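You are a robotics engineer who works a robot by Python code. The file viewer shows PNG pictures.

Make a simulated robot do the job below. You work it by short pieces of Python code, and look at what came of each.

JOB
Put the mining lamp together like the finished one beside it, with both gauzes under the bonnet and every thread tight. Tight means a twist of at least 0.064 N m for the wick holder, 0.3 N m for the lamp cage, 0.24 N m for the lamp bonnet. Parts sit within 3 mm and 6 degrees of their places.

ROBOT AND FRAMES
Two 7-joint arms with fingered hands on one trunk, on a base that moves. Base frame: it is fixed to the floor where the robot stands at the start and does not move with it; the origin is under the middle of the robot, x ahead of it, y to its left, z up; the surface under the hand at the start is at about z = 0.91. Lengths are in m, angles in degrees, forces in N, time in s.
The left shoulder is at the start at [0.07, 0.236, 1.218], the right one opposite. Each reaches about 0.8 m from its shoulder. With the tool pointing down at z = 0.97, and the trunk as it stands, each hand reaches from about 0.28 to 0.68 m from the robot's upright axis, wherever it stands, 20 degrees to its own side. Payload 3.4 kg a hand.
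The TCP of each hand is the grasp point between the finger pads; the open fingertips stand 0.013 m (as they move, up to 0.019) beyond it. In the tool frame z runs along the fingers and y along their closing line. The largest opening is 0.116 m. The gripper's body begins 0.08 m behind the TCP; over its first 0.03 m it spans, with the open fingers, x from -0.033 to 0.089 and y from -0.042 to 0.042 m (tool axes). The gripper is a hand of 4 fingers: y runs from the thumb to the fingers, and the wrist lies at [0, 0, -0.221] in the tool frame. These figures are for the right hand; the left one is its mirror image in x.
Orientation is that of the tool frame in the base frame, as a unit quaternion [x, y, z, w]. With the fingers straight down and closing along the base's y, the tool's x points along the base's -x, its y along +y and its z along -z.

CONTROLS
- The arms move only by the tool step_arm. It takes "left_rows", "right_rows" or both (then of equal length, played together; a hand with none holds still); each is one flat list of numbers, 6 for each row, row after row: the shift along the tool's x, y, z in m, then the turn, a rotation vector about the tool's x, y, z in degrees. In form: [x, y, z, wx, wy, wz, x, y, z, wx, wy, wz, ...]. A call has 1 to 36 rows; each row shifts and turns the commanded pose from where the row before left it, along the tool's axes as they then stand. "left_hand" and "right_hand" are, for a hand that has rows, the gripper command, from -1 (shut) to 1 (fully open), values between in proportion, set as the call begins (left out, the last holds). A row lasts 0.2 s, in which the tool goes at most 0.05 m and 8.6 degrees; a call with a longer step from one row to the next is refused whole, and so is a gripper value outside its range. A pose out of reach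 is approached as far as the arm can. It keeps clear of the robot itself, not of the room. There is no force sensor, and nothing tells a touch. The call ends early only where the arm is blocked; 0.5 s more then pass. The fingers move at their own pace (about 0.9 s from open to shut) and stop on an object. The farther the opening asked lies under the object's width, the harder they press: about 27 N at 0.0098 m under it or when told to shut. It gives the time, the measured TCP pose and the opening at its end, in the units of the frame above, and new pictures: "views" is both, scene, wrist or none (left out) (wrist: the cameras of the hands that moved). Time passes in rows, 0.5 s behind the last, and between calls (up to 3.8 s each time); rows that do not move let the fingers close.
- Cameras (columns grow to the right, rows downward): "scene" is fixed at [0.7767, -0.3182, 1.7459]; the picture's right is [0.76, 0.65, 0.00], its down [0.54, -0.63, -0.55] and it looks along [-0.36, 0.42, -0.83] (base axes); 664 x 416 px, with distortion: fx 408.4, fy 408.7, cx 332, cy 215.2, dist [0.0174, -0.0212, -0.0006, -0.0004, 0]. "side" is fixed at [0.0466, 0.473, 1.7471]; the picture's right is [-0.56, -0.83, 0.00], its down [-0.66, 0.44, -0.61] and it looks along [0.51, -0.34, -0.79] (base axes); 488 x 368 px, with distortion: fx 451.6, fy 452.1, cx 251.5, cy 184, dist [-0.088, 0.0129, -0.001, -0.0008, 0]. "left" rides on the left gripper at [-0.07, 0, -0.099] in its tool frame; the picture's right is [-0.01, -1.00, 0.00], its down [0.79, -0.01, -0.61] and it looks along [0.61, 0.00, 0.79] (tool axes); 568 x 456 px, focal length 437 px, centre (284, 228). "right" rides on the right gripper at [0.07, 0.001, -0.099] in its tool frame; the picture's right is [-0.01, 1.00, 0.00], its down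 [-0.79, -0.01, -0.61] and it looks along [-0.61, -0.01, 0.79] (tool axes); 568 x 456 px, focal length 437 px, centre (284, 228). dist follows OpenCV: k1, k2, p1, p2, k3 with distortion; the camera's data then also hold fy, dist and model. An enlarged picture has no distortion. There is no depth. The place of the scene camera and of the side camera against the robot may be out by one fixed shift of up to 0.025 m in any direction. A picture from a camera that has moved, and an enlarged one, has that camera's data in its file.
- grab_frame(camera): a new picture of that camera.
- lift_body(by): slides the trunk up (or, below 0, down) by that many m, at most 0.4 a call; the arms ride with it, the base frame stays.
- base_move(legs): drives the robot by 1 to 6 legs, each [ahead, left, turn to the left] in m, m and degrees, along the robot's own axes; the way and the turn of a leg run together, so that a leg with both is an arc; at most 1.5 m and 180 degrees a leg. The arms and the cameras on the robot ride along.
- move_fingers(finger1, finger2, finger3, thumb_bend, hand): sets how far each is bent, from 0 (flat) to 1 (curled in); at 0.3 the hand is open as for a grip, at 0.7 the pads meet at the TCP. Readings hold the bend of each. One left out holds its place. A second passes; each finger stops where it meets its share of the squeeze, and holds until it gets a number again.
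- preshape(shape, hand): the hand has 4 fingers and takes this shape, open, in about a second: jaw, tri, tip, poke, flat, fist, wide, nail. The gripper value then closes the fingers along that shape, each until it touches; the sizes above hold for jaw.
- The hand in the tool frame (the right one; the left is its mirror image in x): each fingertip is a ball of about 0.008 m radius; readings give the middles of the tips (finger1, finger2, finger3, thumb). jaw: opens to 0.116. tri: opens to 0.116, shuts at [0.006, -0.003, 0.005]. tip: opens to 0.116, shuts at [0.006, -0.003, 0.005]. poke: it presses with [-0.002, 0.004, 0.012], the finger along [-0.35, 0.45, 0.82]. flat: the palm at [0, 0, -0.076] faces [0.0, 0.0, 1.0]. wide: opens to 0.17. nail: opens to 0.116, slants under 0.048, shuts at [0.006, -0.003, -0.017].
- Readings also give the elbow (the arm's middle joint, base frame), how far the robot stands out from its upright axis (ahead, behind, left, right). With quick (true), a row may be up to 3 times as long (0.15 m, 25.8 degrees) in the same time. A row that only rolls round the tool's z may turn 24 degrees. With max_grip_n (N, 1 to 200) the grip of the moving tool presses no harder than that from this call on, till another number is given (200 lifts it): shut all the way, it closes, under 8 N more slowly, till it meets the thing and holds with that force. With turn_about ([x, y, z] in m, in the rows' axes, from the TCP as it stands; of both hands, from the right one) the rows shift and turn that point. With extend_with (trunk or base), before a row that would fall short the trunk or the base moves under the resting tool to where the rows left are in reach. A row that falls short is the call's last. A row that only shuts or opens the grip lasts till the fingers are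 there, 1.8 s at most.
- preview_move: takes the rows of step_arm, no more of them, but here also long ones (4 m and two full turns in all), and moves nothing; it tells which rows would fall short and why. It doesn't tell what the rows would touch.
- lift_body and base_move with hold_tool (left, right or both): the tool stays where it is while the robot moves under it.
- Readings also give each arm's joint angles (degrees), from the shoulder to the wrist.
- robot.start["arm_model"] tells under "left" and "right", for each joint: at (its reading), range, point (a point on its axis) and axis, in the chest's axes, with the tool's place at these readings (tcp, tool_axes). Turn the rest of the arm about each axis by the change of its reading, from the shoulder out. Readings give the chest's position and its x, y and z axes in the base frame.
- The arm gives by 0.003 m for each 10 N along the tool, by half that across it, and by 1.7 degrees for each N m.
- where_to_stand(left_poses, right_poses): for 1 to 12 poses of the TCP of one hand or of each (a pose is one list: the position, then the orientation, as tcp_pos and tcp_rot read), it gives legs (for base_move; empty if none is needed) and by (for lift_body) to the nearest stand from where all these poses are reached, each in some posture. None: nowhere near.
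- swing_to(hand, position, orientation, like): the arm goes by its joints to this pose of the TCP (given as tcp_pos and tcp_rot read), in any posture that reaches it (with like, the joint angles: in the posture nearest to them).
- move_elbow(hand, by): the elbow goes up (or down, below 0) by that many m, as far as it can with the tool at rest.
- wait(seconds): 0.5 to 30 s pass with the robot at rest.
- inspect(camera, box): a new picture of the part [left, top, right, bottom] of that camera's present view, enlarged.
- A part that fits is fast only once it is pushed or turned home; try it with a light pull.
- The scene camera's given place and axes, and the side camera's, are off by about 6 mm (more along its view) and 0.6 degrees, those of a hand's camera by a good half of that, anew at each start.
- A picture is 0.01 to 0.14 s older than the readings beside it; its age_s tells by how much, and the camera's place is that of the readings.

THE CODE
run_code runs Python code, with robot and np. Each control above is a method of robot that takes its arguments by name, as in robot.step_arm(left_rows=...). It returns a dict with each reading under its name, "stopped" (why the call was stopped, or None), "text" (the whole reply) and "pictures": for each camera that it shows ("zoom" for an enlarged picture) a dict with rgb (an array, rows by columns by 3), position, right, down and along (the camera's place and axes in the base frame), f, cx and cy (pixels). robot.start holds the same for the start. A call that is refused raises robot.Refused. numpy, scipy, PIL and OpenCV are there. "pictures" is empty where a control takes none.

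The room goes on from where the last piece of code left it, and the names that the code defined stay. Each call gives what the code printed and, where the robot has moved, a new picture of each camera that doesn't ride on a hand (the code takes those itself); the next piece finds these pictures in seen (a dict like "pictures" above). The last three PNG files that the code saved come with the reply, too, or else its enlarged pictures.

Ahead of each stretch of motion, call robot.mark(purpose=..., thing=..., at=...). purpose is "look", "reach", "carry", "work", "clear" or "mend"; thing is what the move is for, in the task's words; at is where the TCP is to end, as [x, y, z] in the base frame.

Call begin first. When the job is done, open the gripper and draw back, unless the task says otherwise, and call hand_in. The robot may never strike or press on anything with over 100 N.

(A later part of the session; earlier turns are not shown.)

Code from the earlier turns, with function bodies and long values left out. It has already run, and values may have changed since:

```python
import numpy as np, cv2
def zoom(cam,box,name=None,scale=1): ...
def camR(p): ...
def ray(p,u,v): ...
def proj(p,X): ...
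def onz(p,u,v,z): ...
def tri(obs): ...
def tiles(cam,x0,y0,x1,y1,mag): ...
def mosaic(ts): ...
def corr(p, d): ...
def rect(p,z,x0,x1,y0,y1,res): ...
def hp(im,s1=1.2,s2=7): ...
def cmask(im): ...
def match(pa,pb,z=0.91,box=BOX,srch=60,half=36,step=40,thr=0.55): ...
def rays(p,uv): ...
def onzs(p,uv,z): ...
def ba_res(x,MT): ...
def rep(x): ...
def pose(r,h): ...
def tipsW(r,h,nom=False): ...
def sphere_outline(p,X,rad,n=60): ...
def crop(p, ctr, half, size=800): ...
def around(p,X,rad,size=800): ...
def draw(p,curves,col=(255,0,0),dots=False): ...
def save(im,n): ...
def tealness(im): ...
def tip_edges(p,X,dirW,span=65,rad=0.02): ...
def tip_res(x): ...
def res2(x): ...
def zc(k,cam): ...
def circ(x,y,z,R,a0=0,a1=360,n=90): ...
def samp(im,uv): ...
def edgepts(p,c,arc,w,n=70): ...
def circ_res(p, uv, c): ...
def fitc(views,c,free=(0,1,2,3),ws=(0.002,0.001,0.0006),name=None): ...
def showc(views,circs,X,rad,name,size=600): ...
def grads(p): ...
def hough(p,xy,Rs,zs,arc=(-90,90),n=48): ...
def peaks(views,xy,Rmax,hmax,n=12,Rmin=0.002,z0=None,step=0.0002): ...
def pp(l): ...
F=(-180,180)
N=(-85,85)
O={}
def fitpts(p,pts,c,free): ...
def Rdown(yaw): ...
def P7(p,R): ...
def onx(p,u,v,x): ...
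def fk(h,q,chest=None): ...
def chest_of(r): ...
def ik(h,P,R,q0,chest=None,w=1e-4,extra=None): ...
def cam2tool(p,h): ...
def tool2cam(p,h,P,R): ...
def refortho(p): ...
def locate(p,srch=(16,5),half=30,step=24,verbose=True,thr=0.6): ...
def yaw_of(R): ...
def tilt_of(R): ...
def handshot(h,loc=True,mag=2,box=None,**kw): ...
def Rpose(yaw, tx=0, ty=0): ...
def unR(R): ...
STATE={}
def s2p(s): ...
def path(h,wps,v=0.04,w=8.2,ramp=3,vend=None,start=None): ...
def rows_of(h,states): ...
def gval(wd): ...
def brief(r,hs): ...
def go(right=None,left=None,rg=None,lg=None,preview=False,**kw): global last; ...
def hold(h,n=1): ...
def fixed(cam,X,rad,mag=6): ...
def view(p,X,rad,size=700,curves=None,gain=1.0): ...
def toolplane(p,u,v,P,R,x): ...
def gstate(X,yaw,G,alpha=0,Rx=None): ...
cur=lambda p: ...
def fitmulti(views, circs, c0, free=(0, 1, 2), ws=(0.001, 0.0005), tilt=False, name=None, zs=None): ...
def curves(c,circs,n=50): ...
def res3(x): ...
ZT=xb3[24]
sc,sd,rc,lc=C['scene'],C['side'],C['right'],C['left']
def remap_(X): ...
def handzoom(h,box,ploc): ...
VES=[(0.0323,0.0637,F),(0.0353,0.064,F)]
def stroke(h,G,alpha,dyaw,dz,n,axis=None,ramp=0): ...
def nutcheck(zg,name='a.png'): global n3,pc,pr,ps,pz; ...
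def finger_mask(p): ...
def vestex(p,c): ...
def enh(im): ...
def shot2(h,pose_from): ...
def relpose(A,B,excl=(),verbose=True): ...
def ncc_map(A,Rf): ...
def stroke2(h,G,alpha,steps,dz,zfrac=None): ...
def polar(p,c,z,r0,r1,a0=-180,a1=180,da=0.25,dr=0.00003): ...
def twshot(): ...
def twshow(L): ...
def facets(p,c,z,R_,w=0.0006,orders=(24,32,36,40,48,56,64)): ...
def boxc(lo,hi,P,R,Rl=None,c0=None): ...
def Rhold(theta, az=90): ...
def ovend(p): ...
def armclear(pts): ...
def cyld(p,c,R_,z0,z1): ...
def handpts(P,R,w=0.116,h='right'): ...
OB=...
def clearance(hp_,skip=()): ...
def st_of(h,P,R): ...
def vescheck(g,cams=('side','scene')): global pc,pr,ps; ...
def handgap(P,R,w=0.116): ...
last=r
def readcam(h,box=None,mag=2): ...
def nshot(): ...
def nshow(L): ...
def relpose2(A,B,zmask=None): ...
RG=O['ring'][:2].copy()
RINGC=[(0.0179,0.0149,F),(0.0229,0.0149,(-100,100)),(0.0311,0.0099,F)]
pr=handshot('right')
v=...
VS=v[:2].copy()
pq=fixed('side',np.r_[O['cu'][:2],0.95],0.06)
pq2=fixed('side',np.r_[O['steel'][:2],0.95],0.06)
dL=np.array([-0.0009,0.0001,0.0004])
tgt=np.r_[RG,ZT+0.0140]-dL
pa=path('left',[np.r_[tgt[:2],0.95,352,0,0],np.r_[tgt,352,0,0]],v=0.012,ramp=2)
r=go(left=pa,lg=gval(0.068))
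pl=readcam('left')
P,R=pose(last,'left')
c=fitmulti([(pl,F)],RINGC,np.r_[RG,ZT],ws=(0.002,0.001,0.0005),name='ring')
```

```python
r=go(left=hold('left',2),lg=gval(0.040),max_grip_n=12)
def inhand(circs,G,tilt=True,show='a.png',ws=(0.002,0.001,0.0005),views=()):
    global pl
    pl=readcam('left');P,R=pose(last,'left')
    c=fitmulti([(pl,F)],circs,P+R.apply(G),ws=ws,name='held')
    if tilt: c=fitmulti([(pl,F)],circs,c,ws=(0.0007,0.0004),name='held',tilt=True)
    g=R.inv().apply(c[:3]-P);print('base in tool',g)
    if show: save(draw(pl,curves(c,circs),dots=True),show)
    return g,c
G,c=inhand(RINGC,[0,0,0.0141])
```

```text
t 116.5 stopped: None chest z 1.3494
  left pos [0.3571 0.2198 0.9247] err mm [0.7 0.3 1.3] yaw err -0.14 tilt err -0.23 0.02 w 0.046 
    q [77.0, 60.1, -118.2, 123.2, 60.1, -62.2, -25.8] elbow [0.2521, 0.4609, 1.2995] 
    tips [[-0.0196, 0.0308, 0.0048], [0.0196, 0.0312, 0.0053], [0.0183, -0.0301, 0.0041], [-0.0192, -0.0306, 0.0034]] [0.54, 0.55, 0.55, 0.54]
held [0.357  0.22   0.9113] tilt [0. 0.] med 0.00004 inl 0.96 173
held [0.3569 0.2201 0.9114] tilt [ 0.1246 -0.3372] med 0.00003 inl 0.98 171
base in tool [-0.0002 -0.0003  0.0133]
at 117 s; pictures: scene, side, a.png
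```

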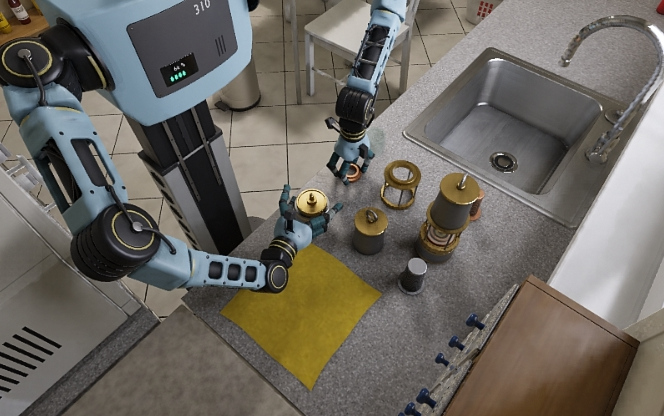

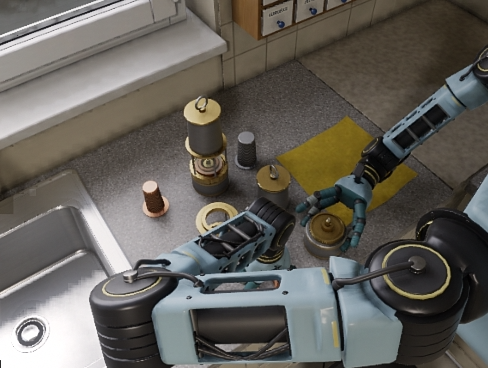

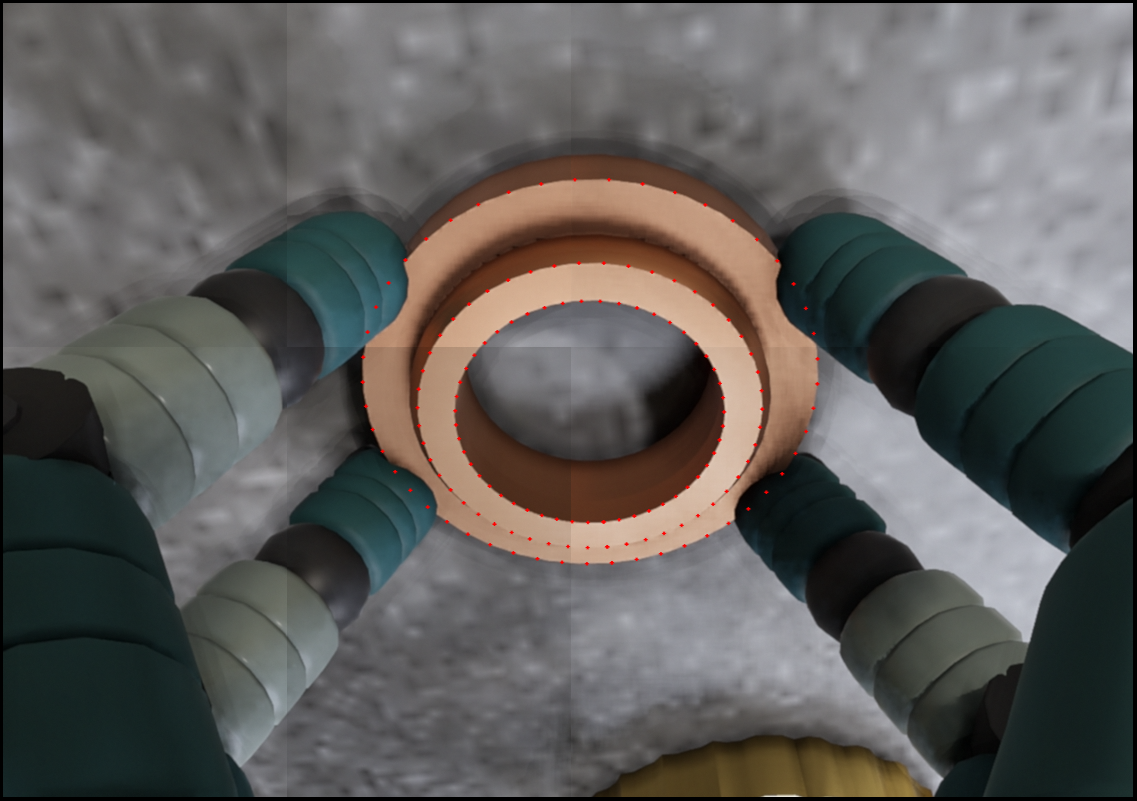

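```python
A0=STATE['left'].copy()
def over(xy,zbase,yaw,G,dl=None):
    s=gstate(np.r_[xy,zbase],yaw,G,0);s[:3]-=dL if dl is None else dl;return s
pa=path('left',[A0+[0,0,0.035,2,0,0],np.r_[0.360,0.17,1.02,364,0,0],over(VS+[-0.001,0.008],1.018,377,G),over(VS,1.002,378,G),over(VS,0.984,378,G)],v=0.022,ramp=2)
print(len(pa),min(handgap(*s2p(s),0.048) for s in pa),min(clearance(handpts(*s2p(s),0.048,'left')) for s in pa))
for s in pa: print(np.round(np.linalg.norm(s[:2]-VS),3),np.round(s[2]-G[2],3),end=' | ')
go(left=pa,preview=True)
robot.mark(purpose='carry',thing='glass ring',at=[float(x) for x in over(VS,0.970,378,G)[:3]])
r=go(left=pa)
G,c=inhand(RINGC,G,show=None)
def world(circs,g,tilt=False,cams=('scene','side','right'),rad=0.06,arcs=None,ws=(0.002,0.001,0.0005),name='world'):
    global PV
    PV=[]
    for k in cams:
        if k in('scene','side'): PV.append(fixed(k,np.array(g[:3])+[0,0,np.mean([c_[1] for c_ in circs])],rad))
        else: PV.append(rightcam())
    vs=[(p,F if arcs is None else arcs[i]) for i,p in enumerate(PV)]
    c=fitmulti(vs,circs,g,ws=ws,name=name)
    if tilt: c=fitmulti(vs,circs,c,ws=(0.0007,0.0004),name=name,tilt=True)
    return c
PRfix=pr
def rightcam():
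    # the right hand stands still: keep its located pose
    p=mosaic(tiles('right',0,0,568,400,2))
    for k in('position','right','down','along'): p[k]=PRfix[k]
    return p
cw=world(RINGC,np.r_[VS,0.984],tilt=True,cams=('scene','right'))
v=fitmulti([(p,(-70,70)) for p in PV],VES,np.r_[VS,ZT],free=(0,1),name='vessel')
save(np.hstack([view(p,cw[:3],0.05,800,curves(cw,RINGC)+curves(v,VES))[1] for p in PV]),'a.png')
```

```text
14 0.017 (np.float64(0.02), 'glass', np.float64(0.008))
0.163 0.918 | 0.163 0.937 | 0.161 0.958 | 0.151 0.976 | 0.138 0.992 | 0.121 1.004 | 0.101 1.009 | 0.081 1.012 | 0.06 1.014 | 0.039 1.016 | 0.019 1.017 | 0.002 1.01 | 0.001 0.992 | 0.001 0.984 | 14 rows: every row is in reach
left fingertips at the last pose, as now bent (base frame): [[0.364, 0.021, 0.992], [0.4, 0.034, 0.992], [0.381, 0.091, 0.993], [0.345, 0.08, 0.993]]
t 119.9 stopped: None chest z 1.3458
  left pos [0.3706 0.0564 0.9991] err mm [-1.9 -0.1  2.2] yaw err 0.17 tilt err 0.11 0.02 w 0.0459 
    q [82.8, 29.8, -106.9, 118.5, 73.9, -75.3, 19.8] elbow [0.3491, 0.3476, 1.3069] 
    tips [[-0.0196, 0.0308, 0.0048], [0.0196, 0.0312, 0.0053], [0.0183, -0.0301, 0.0041], [-0.0203, -0.0301, 0.0039]] [0.54, 0.55, 0.55, 0.54]
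held [0.3704 0.0566 0.9858] tilt [0. 0.] med 0.00004 inl 0.97 175
held [0.3705 0.0567 0.9857] tilt [-0.1328 -0.2871] med 0.00003 inl 0.99 171
base in tool [-0.0001 -0.0003  0.0134]
world [0.3714 0.0555 0.9857] tilt [0. 0.] med 0.00011 inl 0.68 232
world [0.3714 0.0555 0.9857] tilt [-0.1237 -0.0311] med 0.00009 inl 0.72 223
vessel [0.3713 0.0572 0.9098] tilt [0. 0.] med 0.00031 inl 0.40 93
at 120 s; pictures: scene, side, a.png
```

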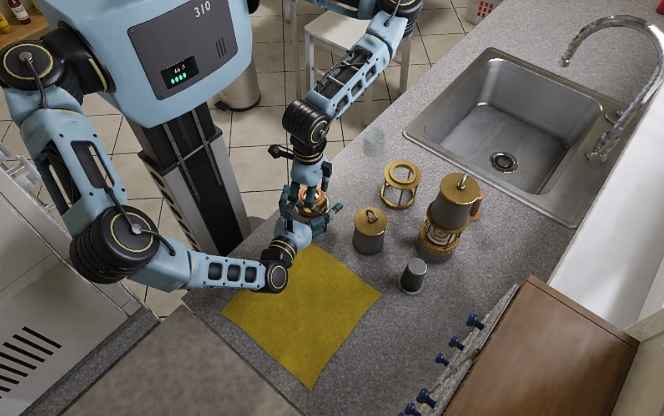

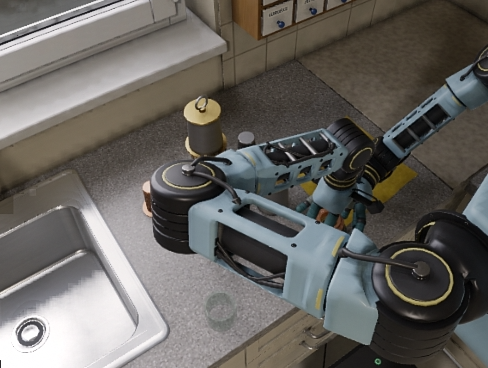

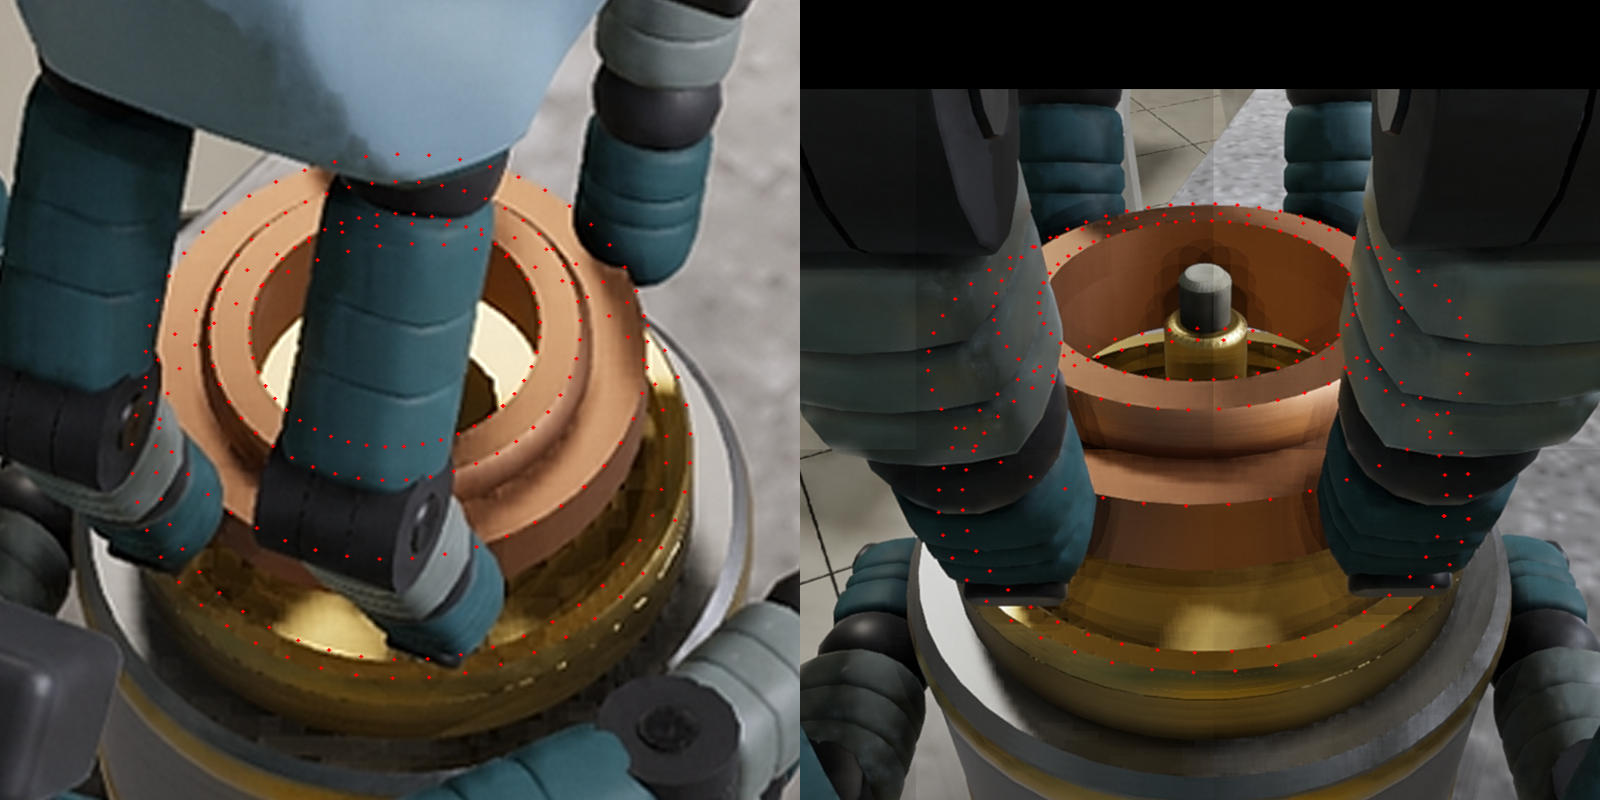

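```python
d=np.r_[VS+[0,0.0002]-cw[:2],0]
A0=STATE['left'].copy()
pa=path('left',[A0+np.r_[d[:2],-0.006,0,0,0],A0+np.r_[d[:2],0.9718-cw[2],0,0,0]],v=0.005,ramp=1)
r=go(left=pa)
cw=world(RINGC,np.r_[VS,0.972],tilt=True,cams=('scene','right'))
save(np.hstack([view(p,cw[:3],0.05,800,curves(cw,RINGC)+curves(np.r_[VS,ZT],VES))[1] for p in PV]),'a.png')
```

```text
t 121.3 stopped: None chest z 1.3459
  left pos [0.3721 0.0581 0.9847] err mm [-0.4  0.2  1.7] yaw err 0.17 tilt err 0.24 -0.08 w 0.0461 
    q [81.3, 29.5, -107.9, 117.3, 72.1, -74.1, 19.6] elbow [0.3456, 0.3486, 1.2993] 
    tips [[-0.0187, 0.0298, 0.0034], [0.0191, 0.0299, 0.0043], [0.0183, -0.0301, 0.0041], [-0.0196, -0.0311, 0.0046]] [0.55, 0.55, 0.55, 0.54]
world [0.3718 0.0564 0.9725] tilt [0. 0.] med 0.00015 inl 0.63 240
world [0.3719 0.0562 0.9727] tilt [0.0083 0.4677] med 0.00010 inl 0.72 232
at 121 s; pictures: scene, side, a.png
```

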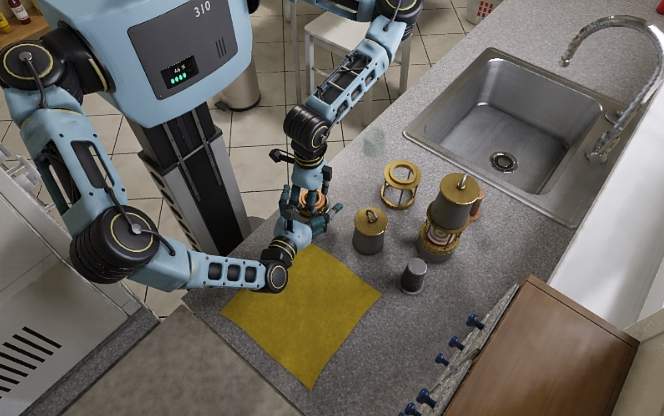

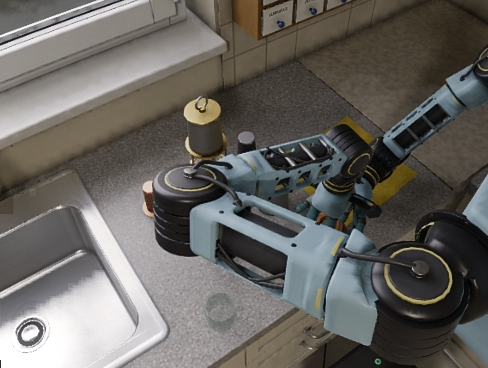

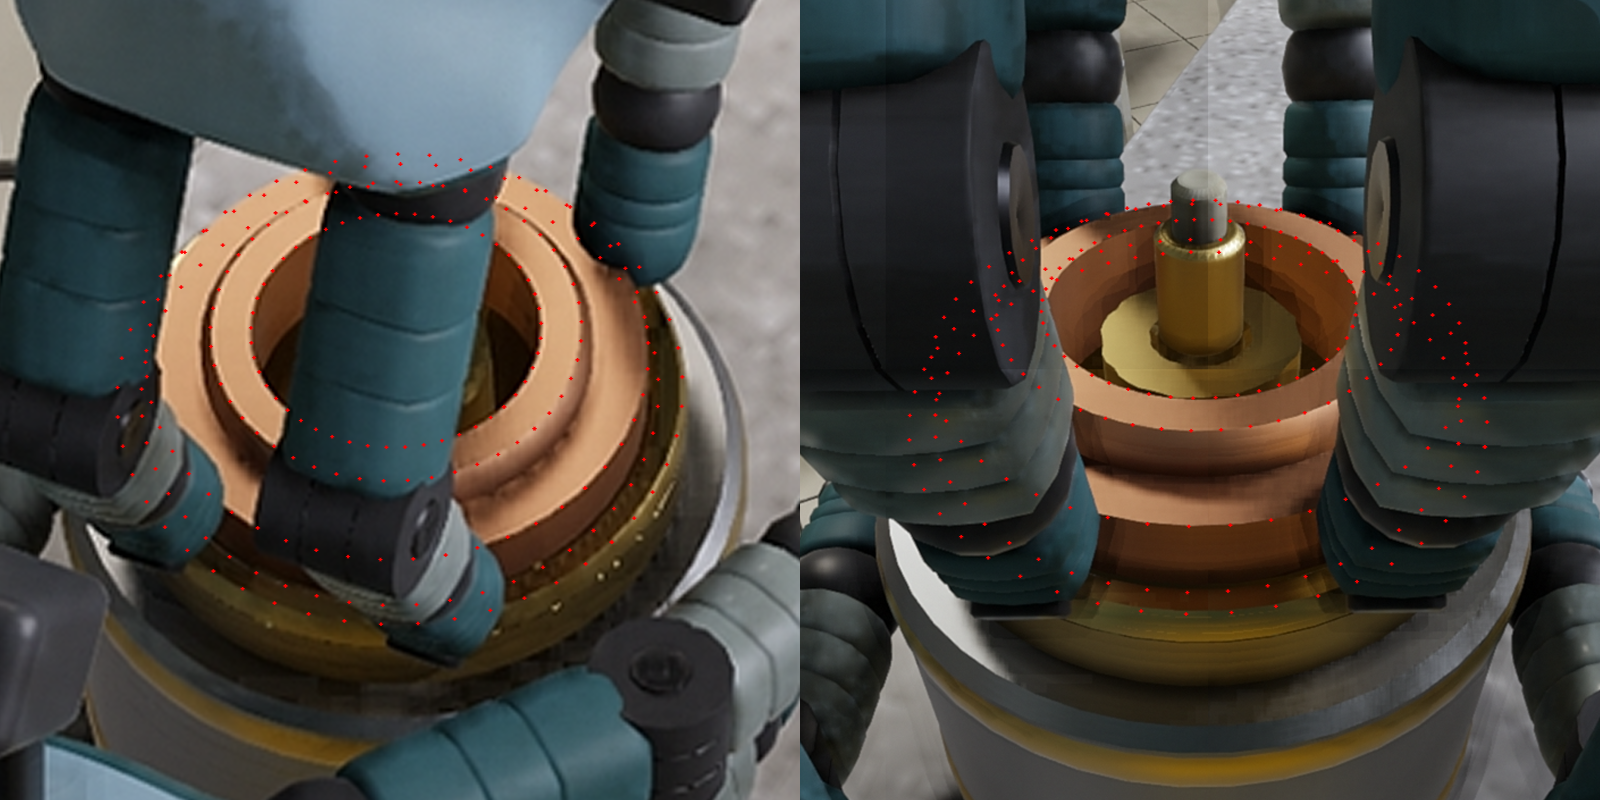

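```python
GLS=O['glass'][:2].copy()
A0=STATE['left'].copy()
pa=path('left',[A0+[0,0.001,0.035,0,0,0],[0.362,0.17,1.045,378,0,0],[GLS[0]+0.001,GLS[1]-0.004,1.012,378,0,0]],v=0.035,ramp=2)
print(len(pa),min(handgap(*s2p(s),0.066) for s in pa),min(clearance(handpts(*s2p(s),0.066,'left')) for s in pa))
go(left=pa,preview=True)
robot.mark(purpose='clear',thing='glass ring',at=[float(x) for x in A0[:3]+[0,0,0.035]])
r=go(left=hold('left',1),lg=gval(0.066))
robot.mark(purpose='reach',thing='lamp glass',at=[float(GLS[0]),float(GLS[1]),0.96])
r=go(left=pa)
cw=world(RINGC,np.r_[VS,0.9698],tilt=True,cams=('scene','side','right'))
v=fitmulti([(p,F) for p in PV],VES,np.r_[VS,ZT],free=(0,1),name='vessel')
save(np.hstack([view(p,cw[:3],0.05,600,curves(cw,RINGC))[1] for p in PV]),'a.png')
pl=handshot('left')
GLC=[(0.0251,0.0578,F),(0.0300,0.0578,F)]
c=fitmulti([(pl,F)],GLC,np.r_[GLS,ZT],ws=(0.0015,0.0007),name='glass')
save(draw(pl,curves(c,GLC),dots=True),'b.png')
```

```text
11 0.013 (np.float64(0.032), 'glass', np.float64(0.088))
11 rows: every row is in reach
left fingertips at the last pose, as now bent (base frame): [[0.343, 0.29, 1.008], [0.379, 0.301, 1.008], [0.36, 0.358, 1.008], [0.324, 0.348, 1.008]]
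t 122.7 stopped: None chest z 1.3458
  left pos [0.3725 0.0575 0.9835] err mm [ 0.  -0.4  0.5] yaw err 0.17 tilt err 0.24 -0.08 w 0.0655 
    q [81.2, 29.5, -108.0, 117.2, 72.0, -74.1, 19.6] elbow [0.3453, 0.346, 1.2977] 
    tips [[-0.0191, 0.0421, 0.004], [0.0194, 0.0407, 0.0029], [0.0193, -0.0415, 0.0047], [-0.0189, -0.0413, 0.0041]] [0.47, 0.47, 0.47, 0.48]
t 125.4 stopped: None chest z 1.3502
  left pos [0.351  0.3235 1.0119] err mm [-0.7 -0.6 -0.1] yaw err -0.05 tilt err -0.10 -0.13 w 0.0651 
    q [83.5, 89.2, -108.7, 132.2, 72.5, -71.5, -26.2] elbow [0.1301, 0.5085, 1.336] 
    tips [[-0.0189, 0.0412, 0.0036], [0.0187, 0.0416, 0.0051], [0.0193, -0.0415, 0.0047], [-0.0189, -0.0413, 0.0041]] [0.47, 0.47, 0.47, 0.48]
world [0.3714 0.0567 0.97  ] tilt [0. 0.] med 0.00008 inl 0.79 537
world [0.3714 0.0567 0.97  ] tilt [0.0441 0.1543] med 0.00008 inl 0.79 533
vessel [0.3714 0.0569 0.9098] tilt [0. 0.] med 0.00021 inl 0.47 334
locate n=130 med=0.00006 spread [0.0729 0.0416]
left seen tcp [0.3507 0.3233 1.0114] yaw 18.12 tilt [-0.0851 -0.1487] | read [0.351  0.3235 1.0119] yaw 17.95 | cmd (array([0.3517, 0.3241, 1.012 ]), np.float64(18.0))
glass [0.3503 0.328  0.9102] tilt [0. 0.] med 0.00008 inl 0.56 102
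at 125 s; pictures: scene, side, a.png, b.png
```

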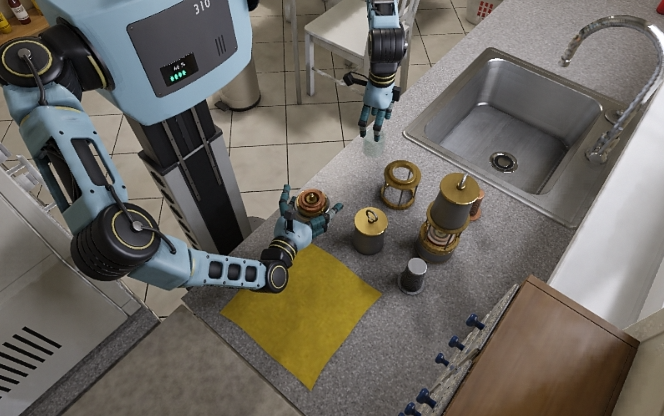

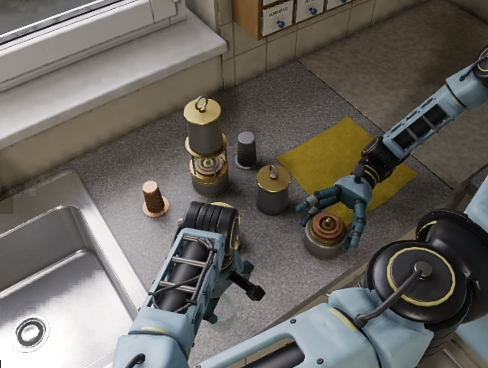

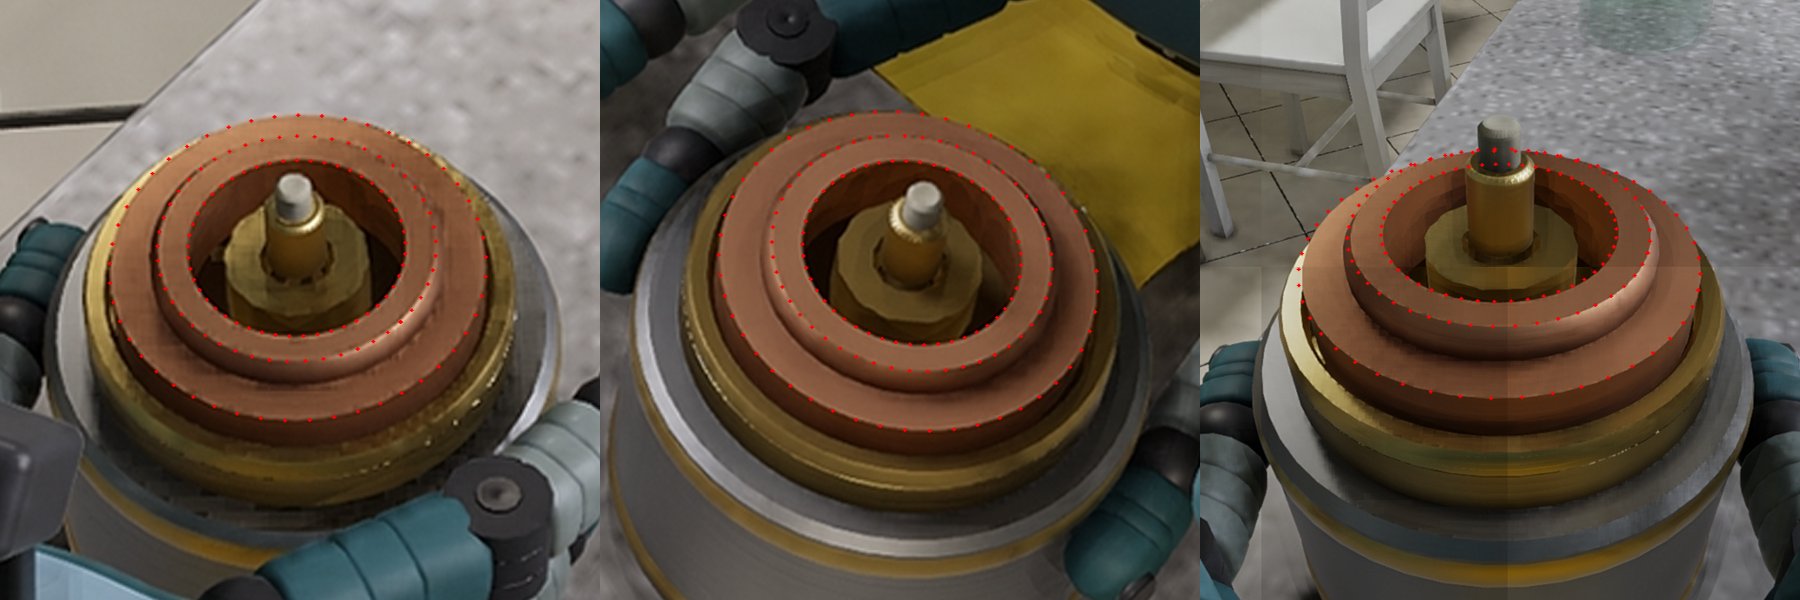

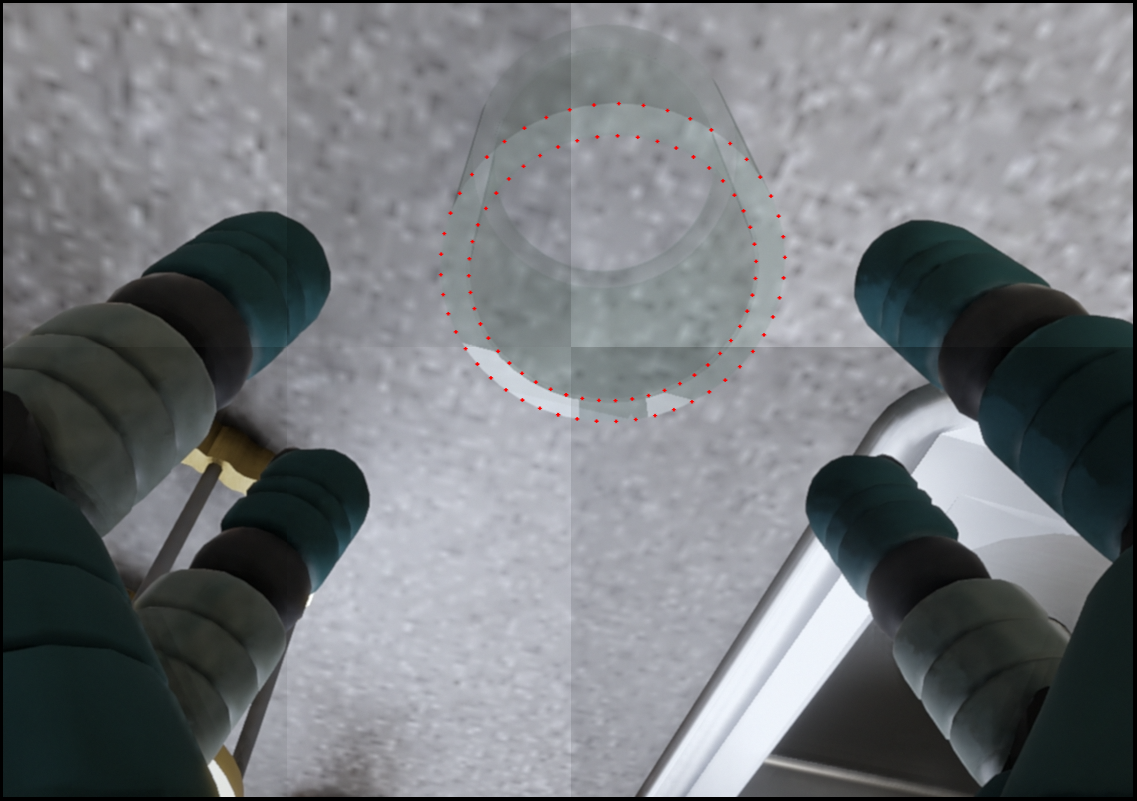

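```python
dL=np.array([-0.0008,-0.0006,0.0]);GLS=np.array([0.3505,0.3281])
tgt=np.r_[GLS,ZT+0.049]-dL
pa=path('left',[np.r_[tgt[:2],0.985,378,0,0],np.r_[tgt,378,0,0]],v=0.014,ramp=2)
r=go(left=pa)
G,c=inhand(GLC,[0,0,0.049],tilt=False,show=None)
assert np.hypot(G[0],G[1])<0.0025
r=go(left=hold('left',2),lg=gval(0.038),max_grip_n=10)
G,c=inhand(GLC,G)
```

```text
t 127.1 stopped: None chest z 1.3502
  left pos [0.3495 0.3278 0.9592] err mm [-1.8 -0.9  0.4] yaw err 0.06 tilt err -0.10 -0.13 w 0.0651 
    q [77.2, 84.8, -112.2, 126.4, 66.5, -63.2, -24.4] elbow [0.1478, 0.5057, 1.3267] 
    tips [[-0.0189, 0.0412, 0.0036], [0.0187, 0.0416, 0.0051], [0.0193, -0.0415, 0.0047], [-0.0189, -0.0413, 0.0041]] [0.47, 0.47, 0.47, 0.48]
held [0.3506 0.3276 0.9107] tilt [0. 0.] med 0.00008 inl 0.68 121
base in tool [0.0011 0.0005 0.0485]
t 128.3 stopped: None chest z 1.3502
  left pos [0.3499 0.3279 0.9588] err mm [-1.4 -0.8 -0. ] yaw err -0.05 tilt err 0.00 0.00 w 0.0445 
    q [77.2, 84.7, -112.2, 126.3, 66.4, -63.1, -24.4] elbow [0.1506, 0.5059, 1.3278] 
    tips [[-0.0194, 0.0299, 0.0038], [0.0192, 0.0296, 0.0037], [0.0186, -0.0305, 0.004], [-0.0188, -0.0281, 0.0041]] [0.55, 0.55, 0.55, 0.54]
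held [0.3504 0.3282 0.9111] tilt [0. 0.] med 0.00009 inl 0.62 120
held [0.3501 0.3283 0.9112] tilt [ 0.2489 -0.1912] med 0.00009 inl 0.63 118
base in tool [ 0.0003 -0.0003  0.0476]
at 128 s; pictures: scene, side, a.png
```

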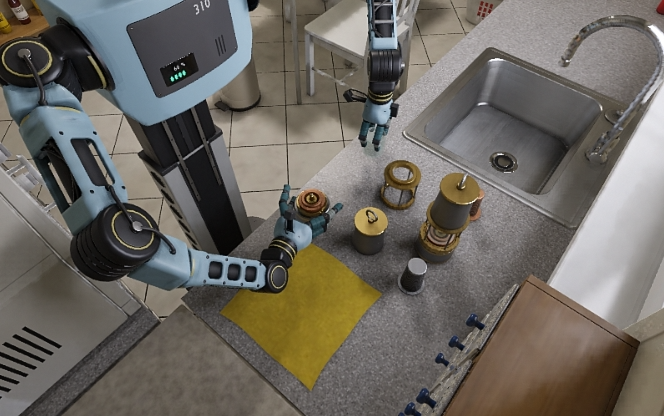

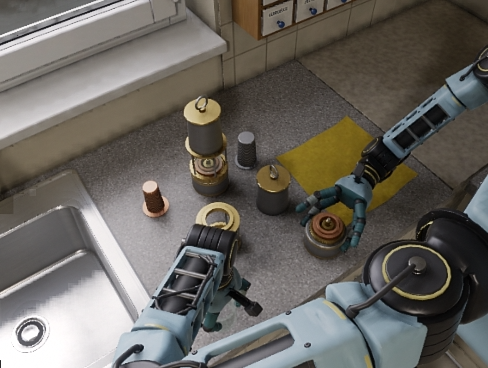

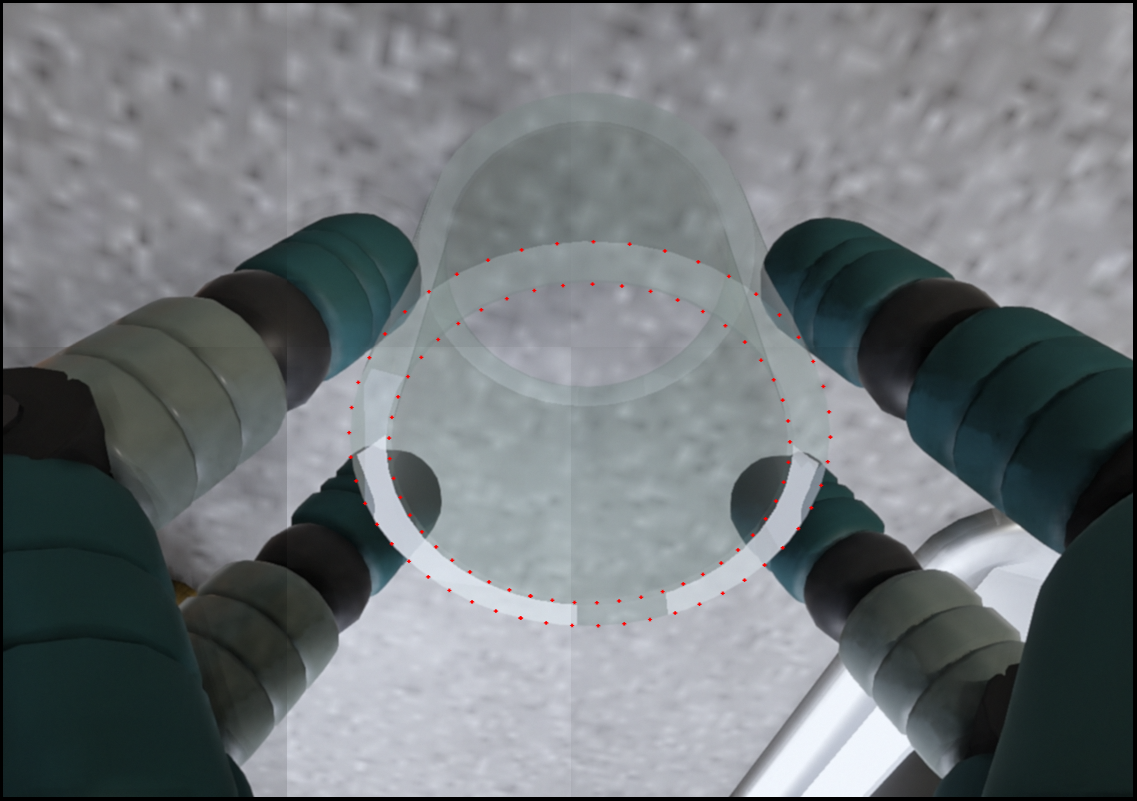

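```python
GLC2=GLC+[(0.0251,0.0,F),(0.0300,0.0,F)]
dL=np.array([-0.001,-0.0012,0.0015])
A0=STATE['left'].copy()
pa=path('left',[A0+[0,0,0.03,0,0,0],over([0.355,0.25],1.0,378,G),over(VS+[-0.002,0.012],1.020,378,G),over(VS,1.007,378,G),over(VS,0.992,378,G)],v=0.026,ramp=2)
print(len(pa),min(handgap(*s2p(s),0.046) for s in pa),min(clearance(handpts(*s2p(s),0.046,'left'),skip=('glass',)) for s in pa))
for s in pa: print(np.round(np.linalg.norm(s[:2]-VS),3),np.round(s[2]-G[2],3),end=' | ')
go(left=pa,preview=True)
robot.mark(purpose='carry',thing='lamp glass',at=[float(x) for x in over(VS,0.980,378,G)[:3]])
r=go(left=pa);del OB['glass']
G,c=inhand(GLC2,G,show=None)
P,R=pose(last,'left');rl=fitmulti([(pl,F)],RINGC,np.r_[VS,0.970],ws=(0.002,0.001,0.0005),name='ring by left');print('glass - ring by left cam',(c[:3]-rl[:3])*1e3)
save(draw(pl,curves(c,GLC2)+curves(rl,RINGC),dots=True),'b.png')
cw=world(GLC2,np.r_[VS+(c[:2]-rl[:2]),0.992],tilt=False,cams=('scene','right'))
rw=fitmulti([(p,F) for p in PV],RINGC,np.r_[VS,0.970],name='ring')
save(np.hstack([view(p,cw[:3]+[0,0,0.01],0.06,800,curves(cw,GLC2)+curves(rw,RINGC))[1] for p in PV]),'a.png')
```

```text
15 0.031 (np.float64(0.064), 'cage', np.float64(0.045))
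0.273 0.921 | 0.272 0.945 | 0.259 0.966 | 0.238 0.981 | 0.215 0.992 | 0.191 0.999 | 0.165 1.004 | 0.14 1.008 | 0.115 1.012 | 0.089 1.014 | 0.064 1.016 | 0.038 1.018 | 0.012 1.018 | 0.001 1.001 | 0.001 0.99 | 15 rows: every row is in reach
left fingertips at the last pose, as now bent (base frame): [[0.363, 0.023, 1.034], [0.399, 0.035, 1.034], [0.381, 0.092, 1.034], [0.345, 0.079, 1.034]]
t 131.9 stopped: None chest z 1.3487
  left pos [0.3729 0.0564 1.0381] err mm [ 0.7 -1.2 -0. ] yaw err 0.19 tilt err 0.00 0.00 w 0.0443 
    q [86.9, 31.2, -104.0, 121.3, 79.3, -78.1, 19.6] elbow [0.3466, 0.3522, 1.3284] 
    tips [[-0.0193, 0.0289, 0.0035], [0.0192, 0.0296, 0.0037], [0.0186, -0.0305, 0.004], [-0.0188, -0.0281, 0.0041]] [0.56, 0.55, 0.55, 0.55]
held [0.3737 0.057  0.9879] tilt [0. 0.] med 0.00023 inl 0.42 116
held [0.3736 0.057  0.988 ] tilt [ 0.3201 -0.1431] med 0.00019 inl 0.50 111
base in tool [ 0.0009 -0.0003  0.0501]
ring by left [0.3726 0.056  0.9697] tilt [0. 0.] med 0.00004 inl 0.89 166
glass - ring by left cam [ 1.0243  0.9947 18.3114]
world [0.3733 0.0565 0.9926] tilt [0. 0.] med 0.00035 inl 0.35 168
ring [0.3718 0.0564 0.9708] tilt [0. 0.] med 0.00012 inl 0.64 315
at 132 s; pictures: scene, side, b.png, a.png
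```

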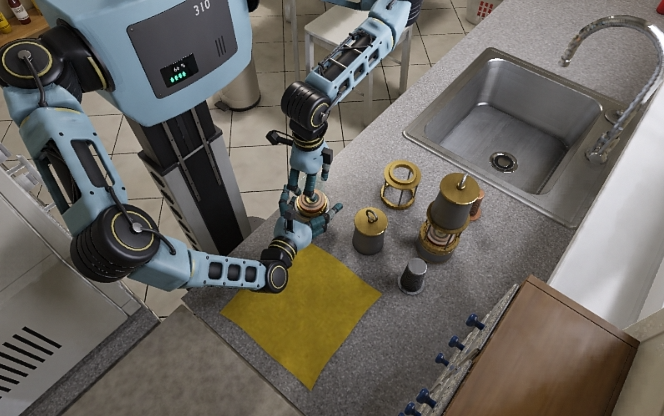

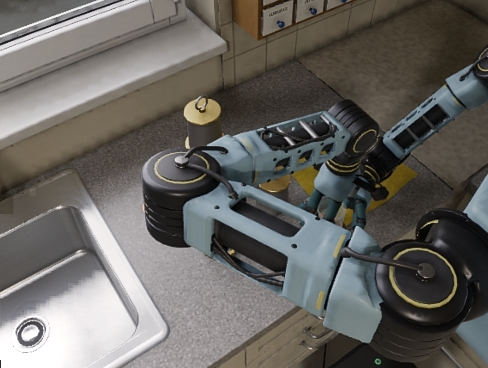

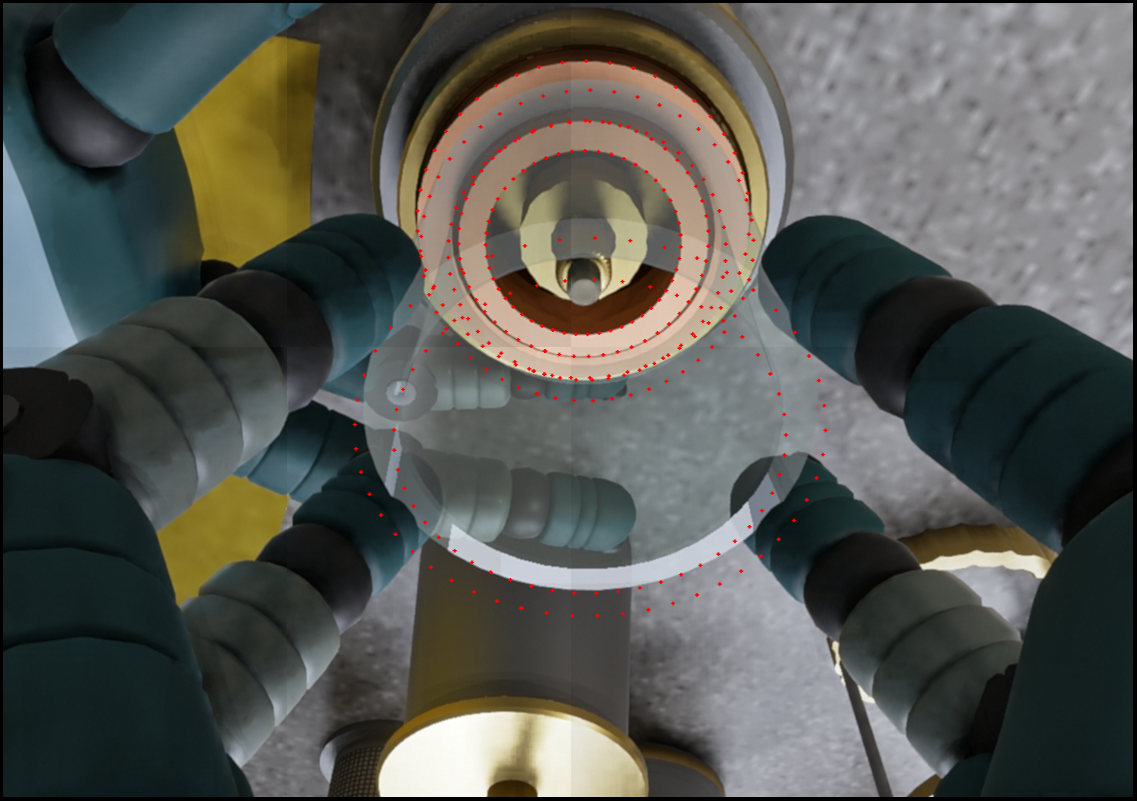

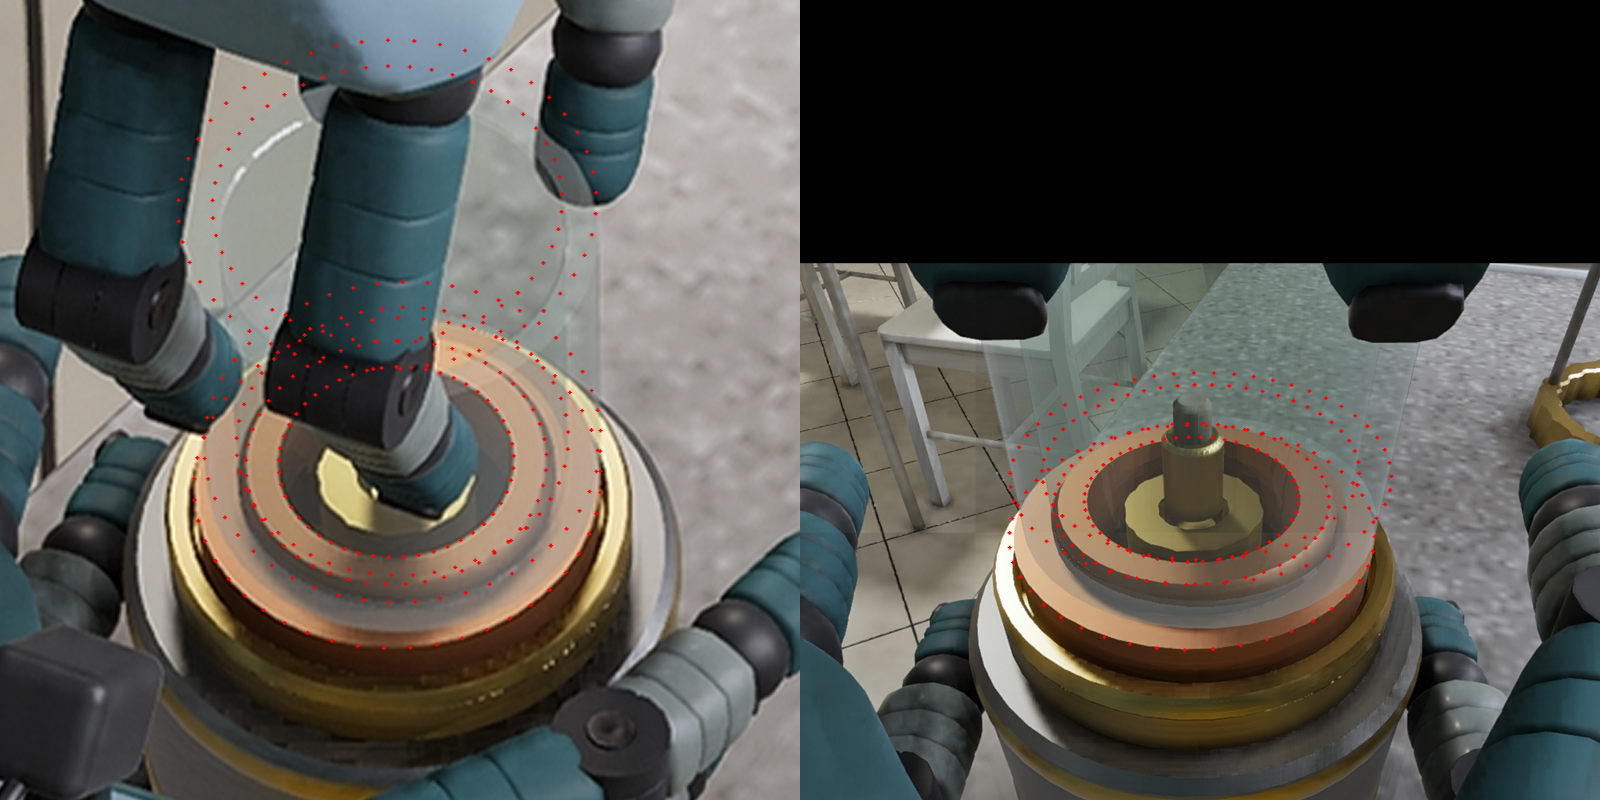

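```python
for dz in(0.053,0.055):
    c=fitmulti([(pl,F)],GLC,P+R.apply([0,0,dz]),ws=(0.001,0.0005),name='glass top only')
c=fitmulti([(pl,F)],GLC+[(0.0251,0.0,(-60,60)),(0.03,0.0,(-60,60))],c,ws=(0.0007,0.0004),name='glass',tilt=True)
print('in tool',R.inv().apply(c[:3]-P),'glass - ring',(c[:3]-rl[:3])*1e3)
save(draw(pl,curves(c,GLC2),dots=True),'b.png')
cw=np.r_[VS+(c[:2]-rl[:2]),0.970+c[2]-rl[2],c[3:]]
save(np.hstack([view(p,cw[:3]+[0,0,0.01],0.06,800,curves(cw,GLC2))[1] for p in PV]),'a.png')
```

```text
glass top only [0.3737 0.0569 0.9829] tilt [0. 0.] med 0.00010 inl 0.77 123
glass top only [0.3737 0.057  0.983 ] tilt [0. 0.] med 0.00010 inl 0.73 126
glass [0.3733 0.0567 0.9832] tilt [0.3149 0.1986] med 0.00008 inl 0.78 157
in tool [ 0.0005 -0.0002  0.0549] glass - ring [ 0.6572  0.7041 13.4958]
at 132 s; pictures: b.png, a.png
```

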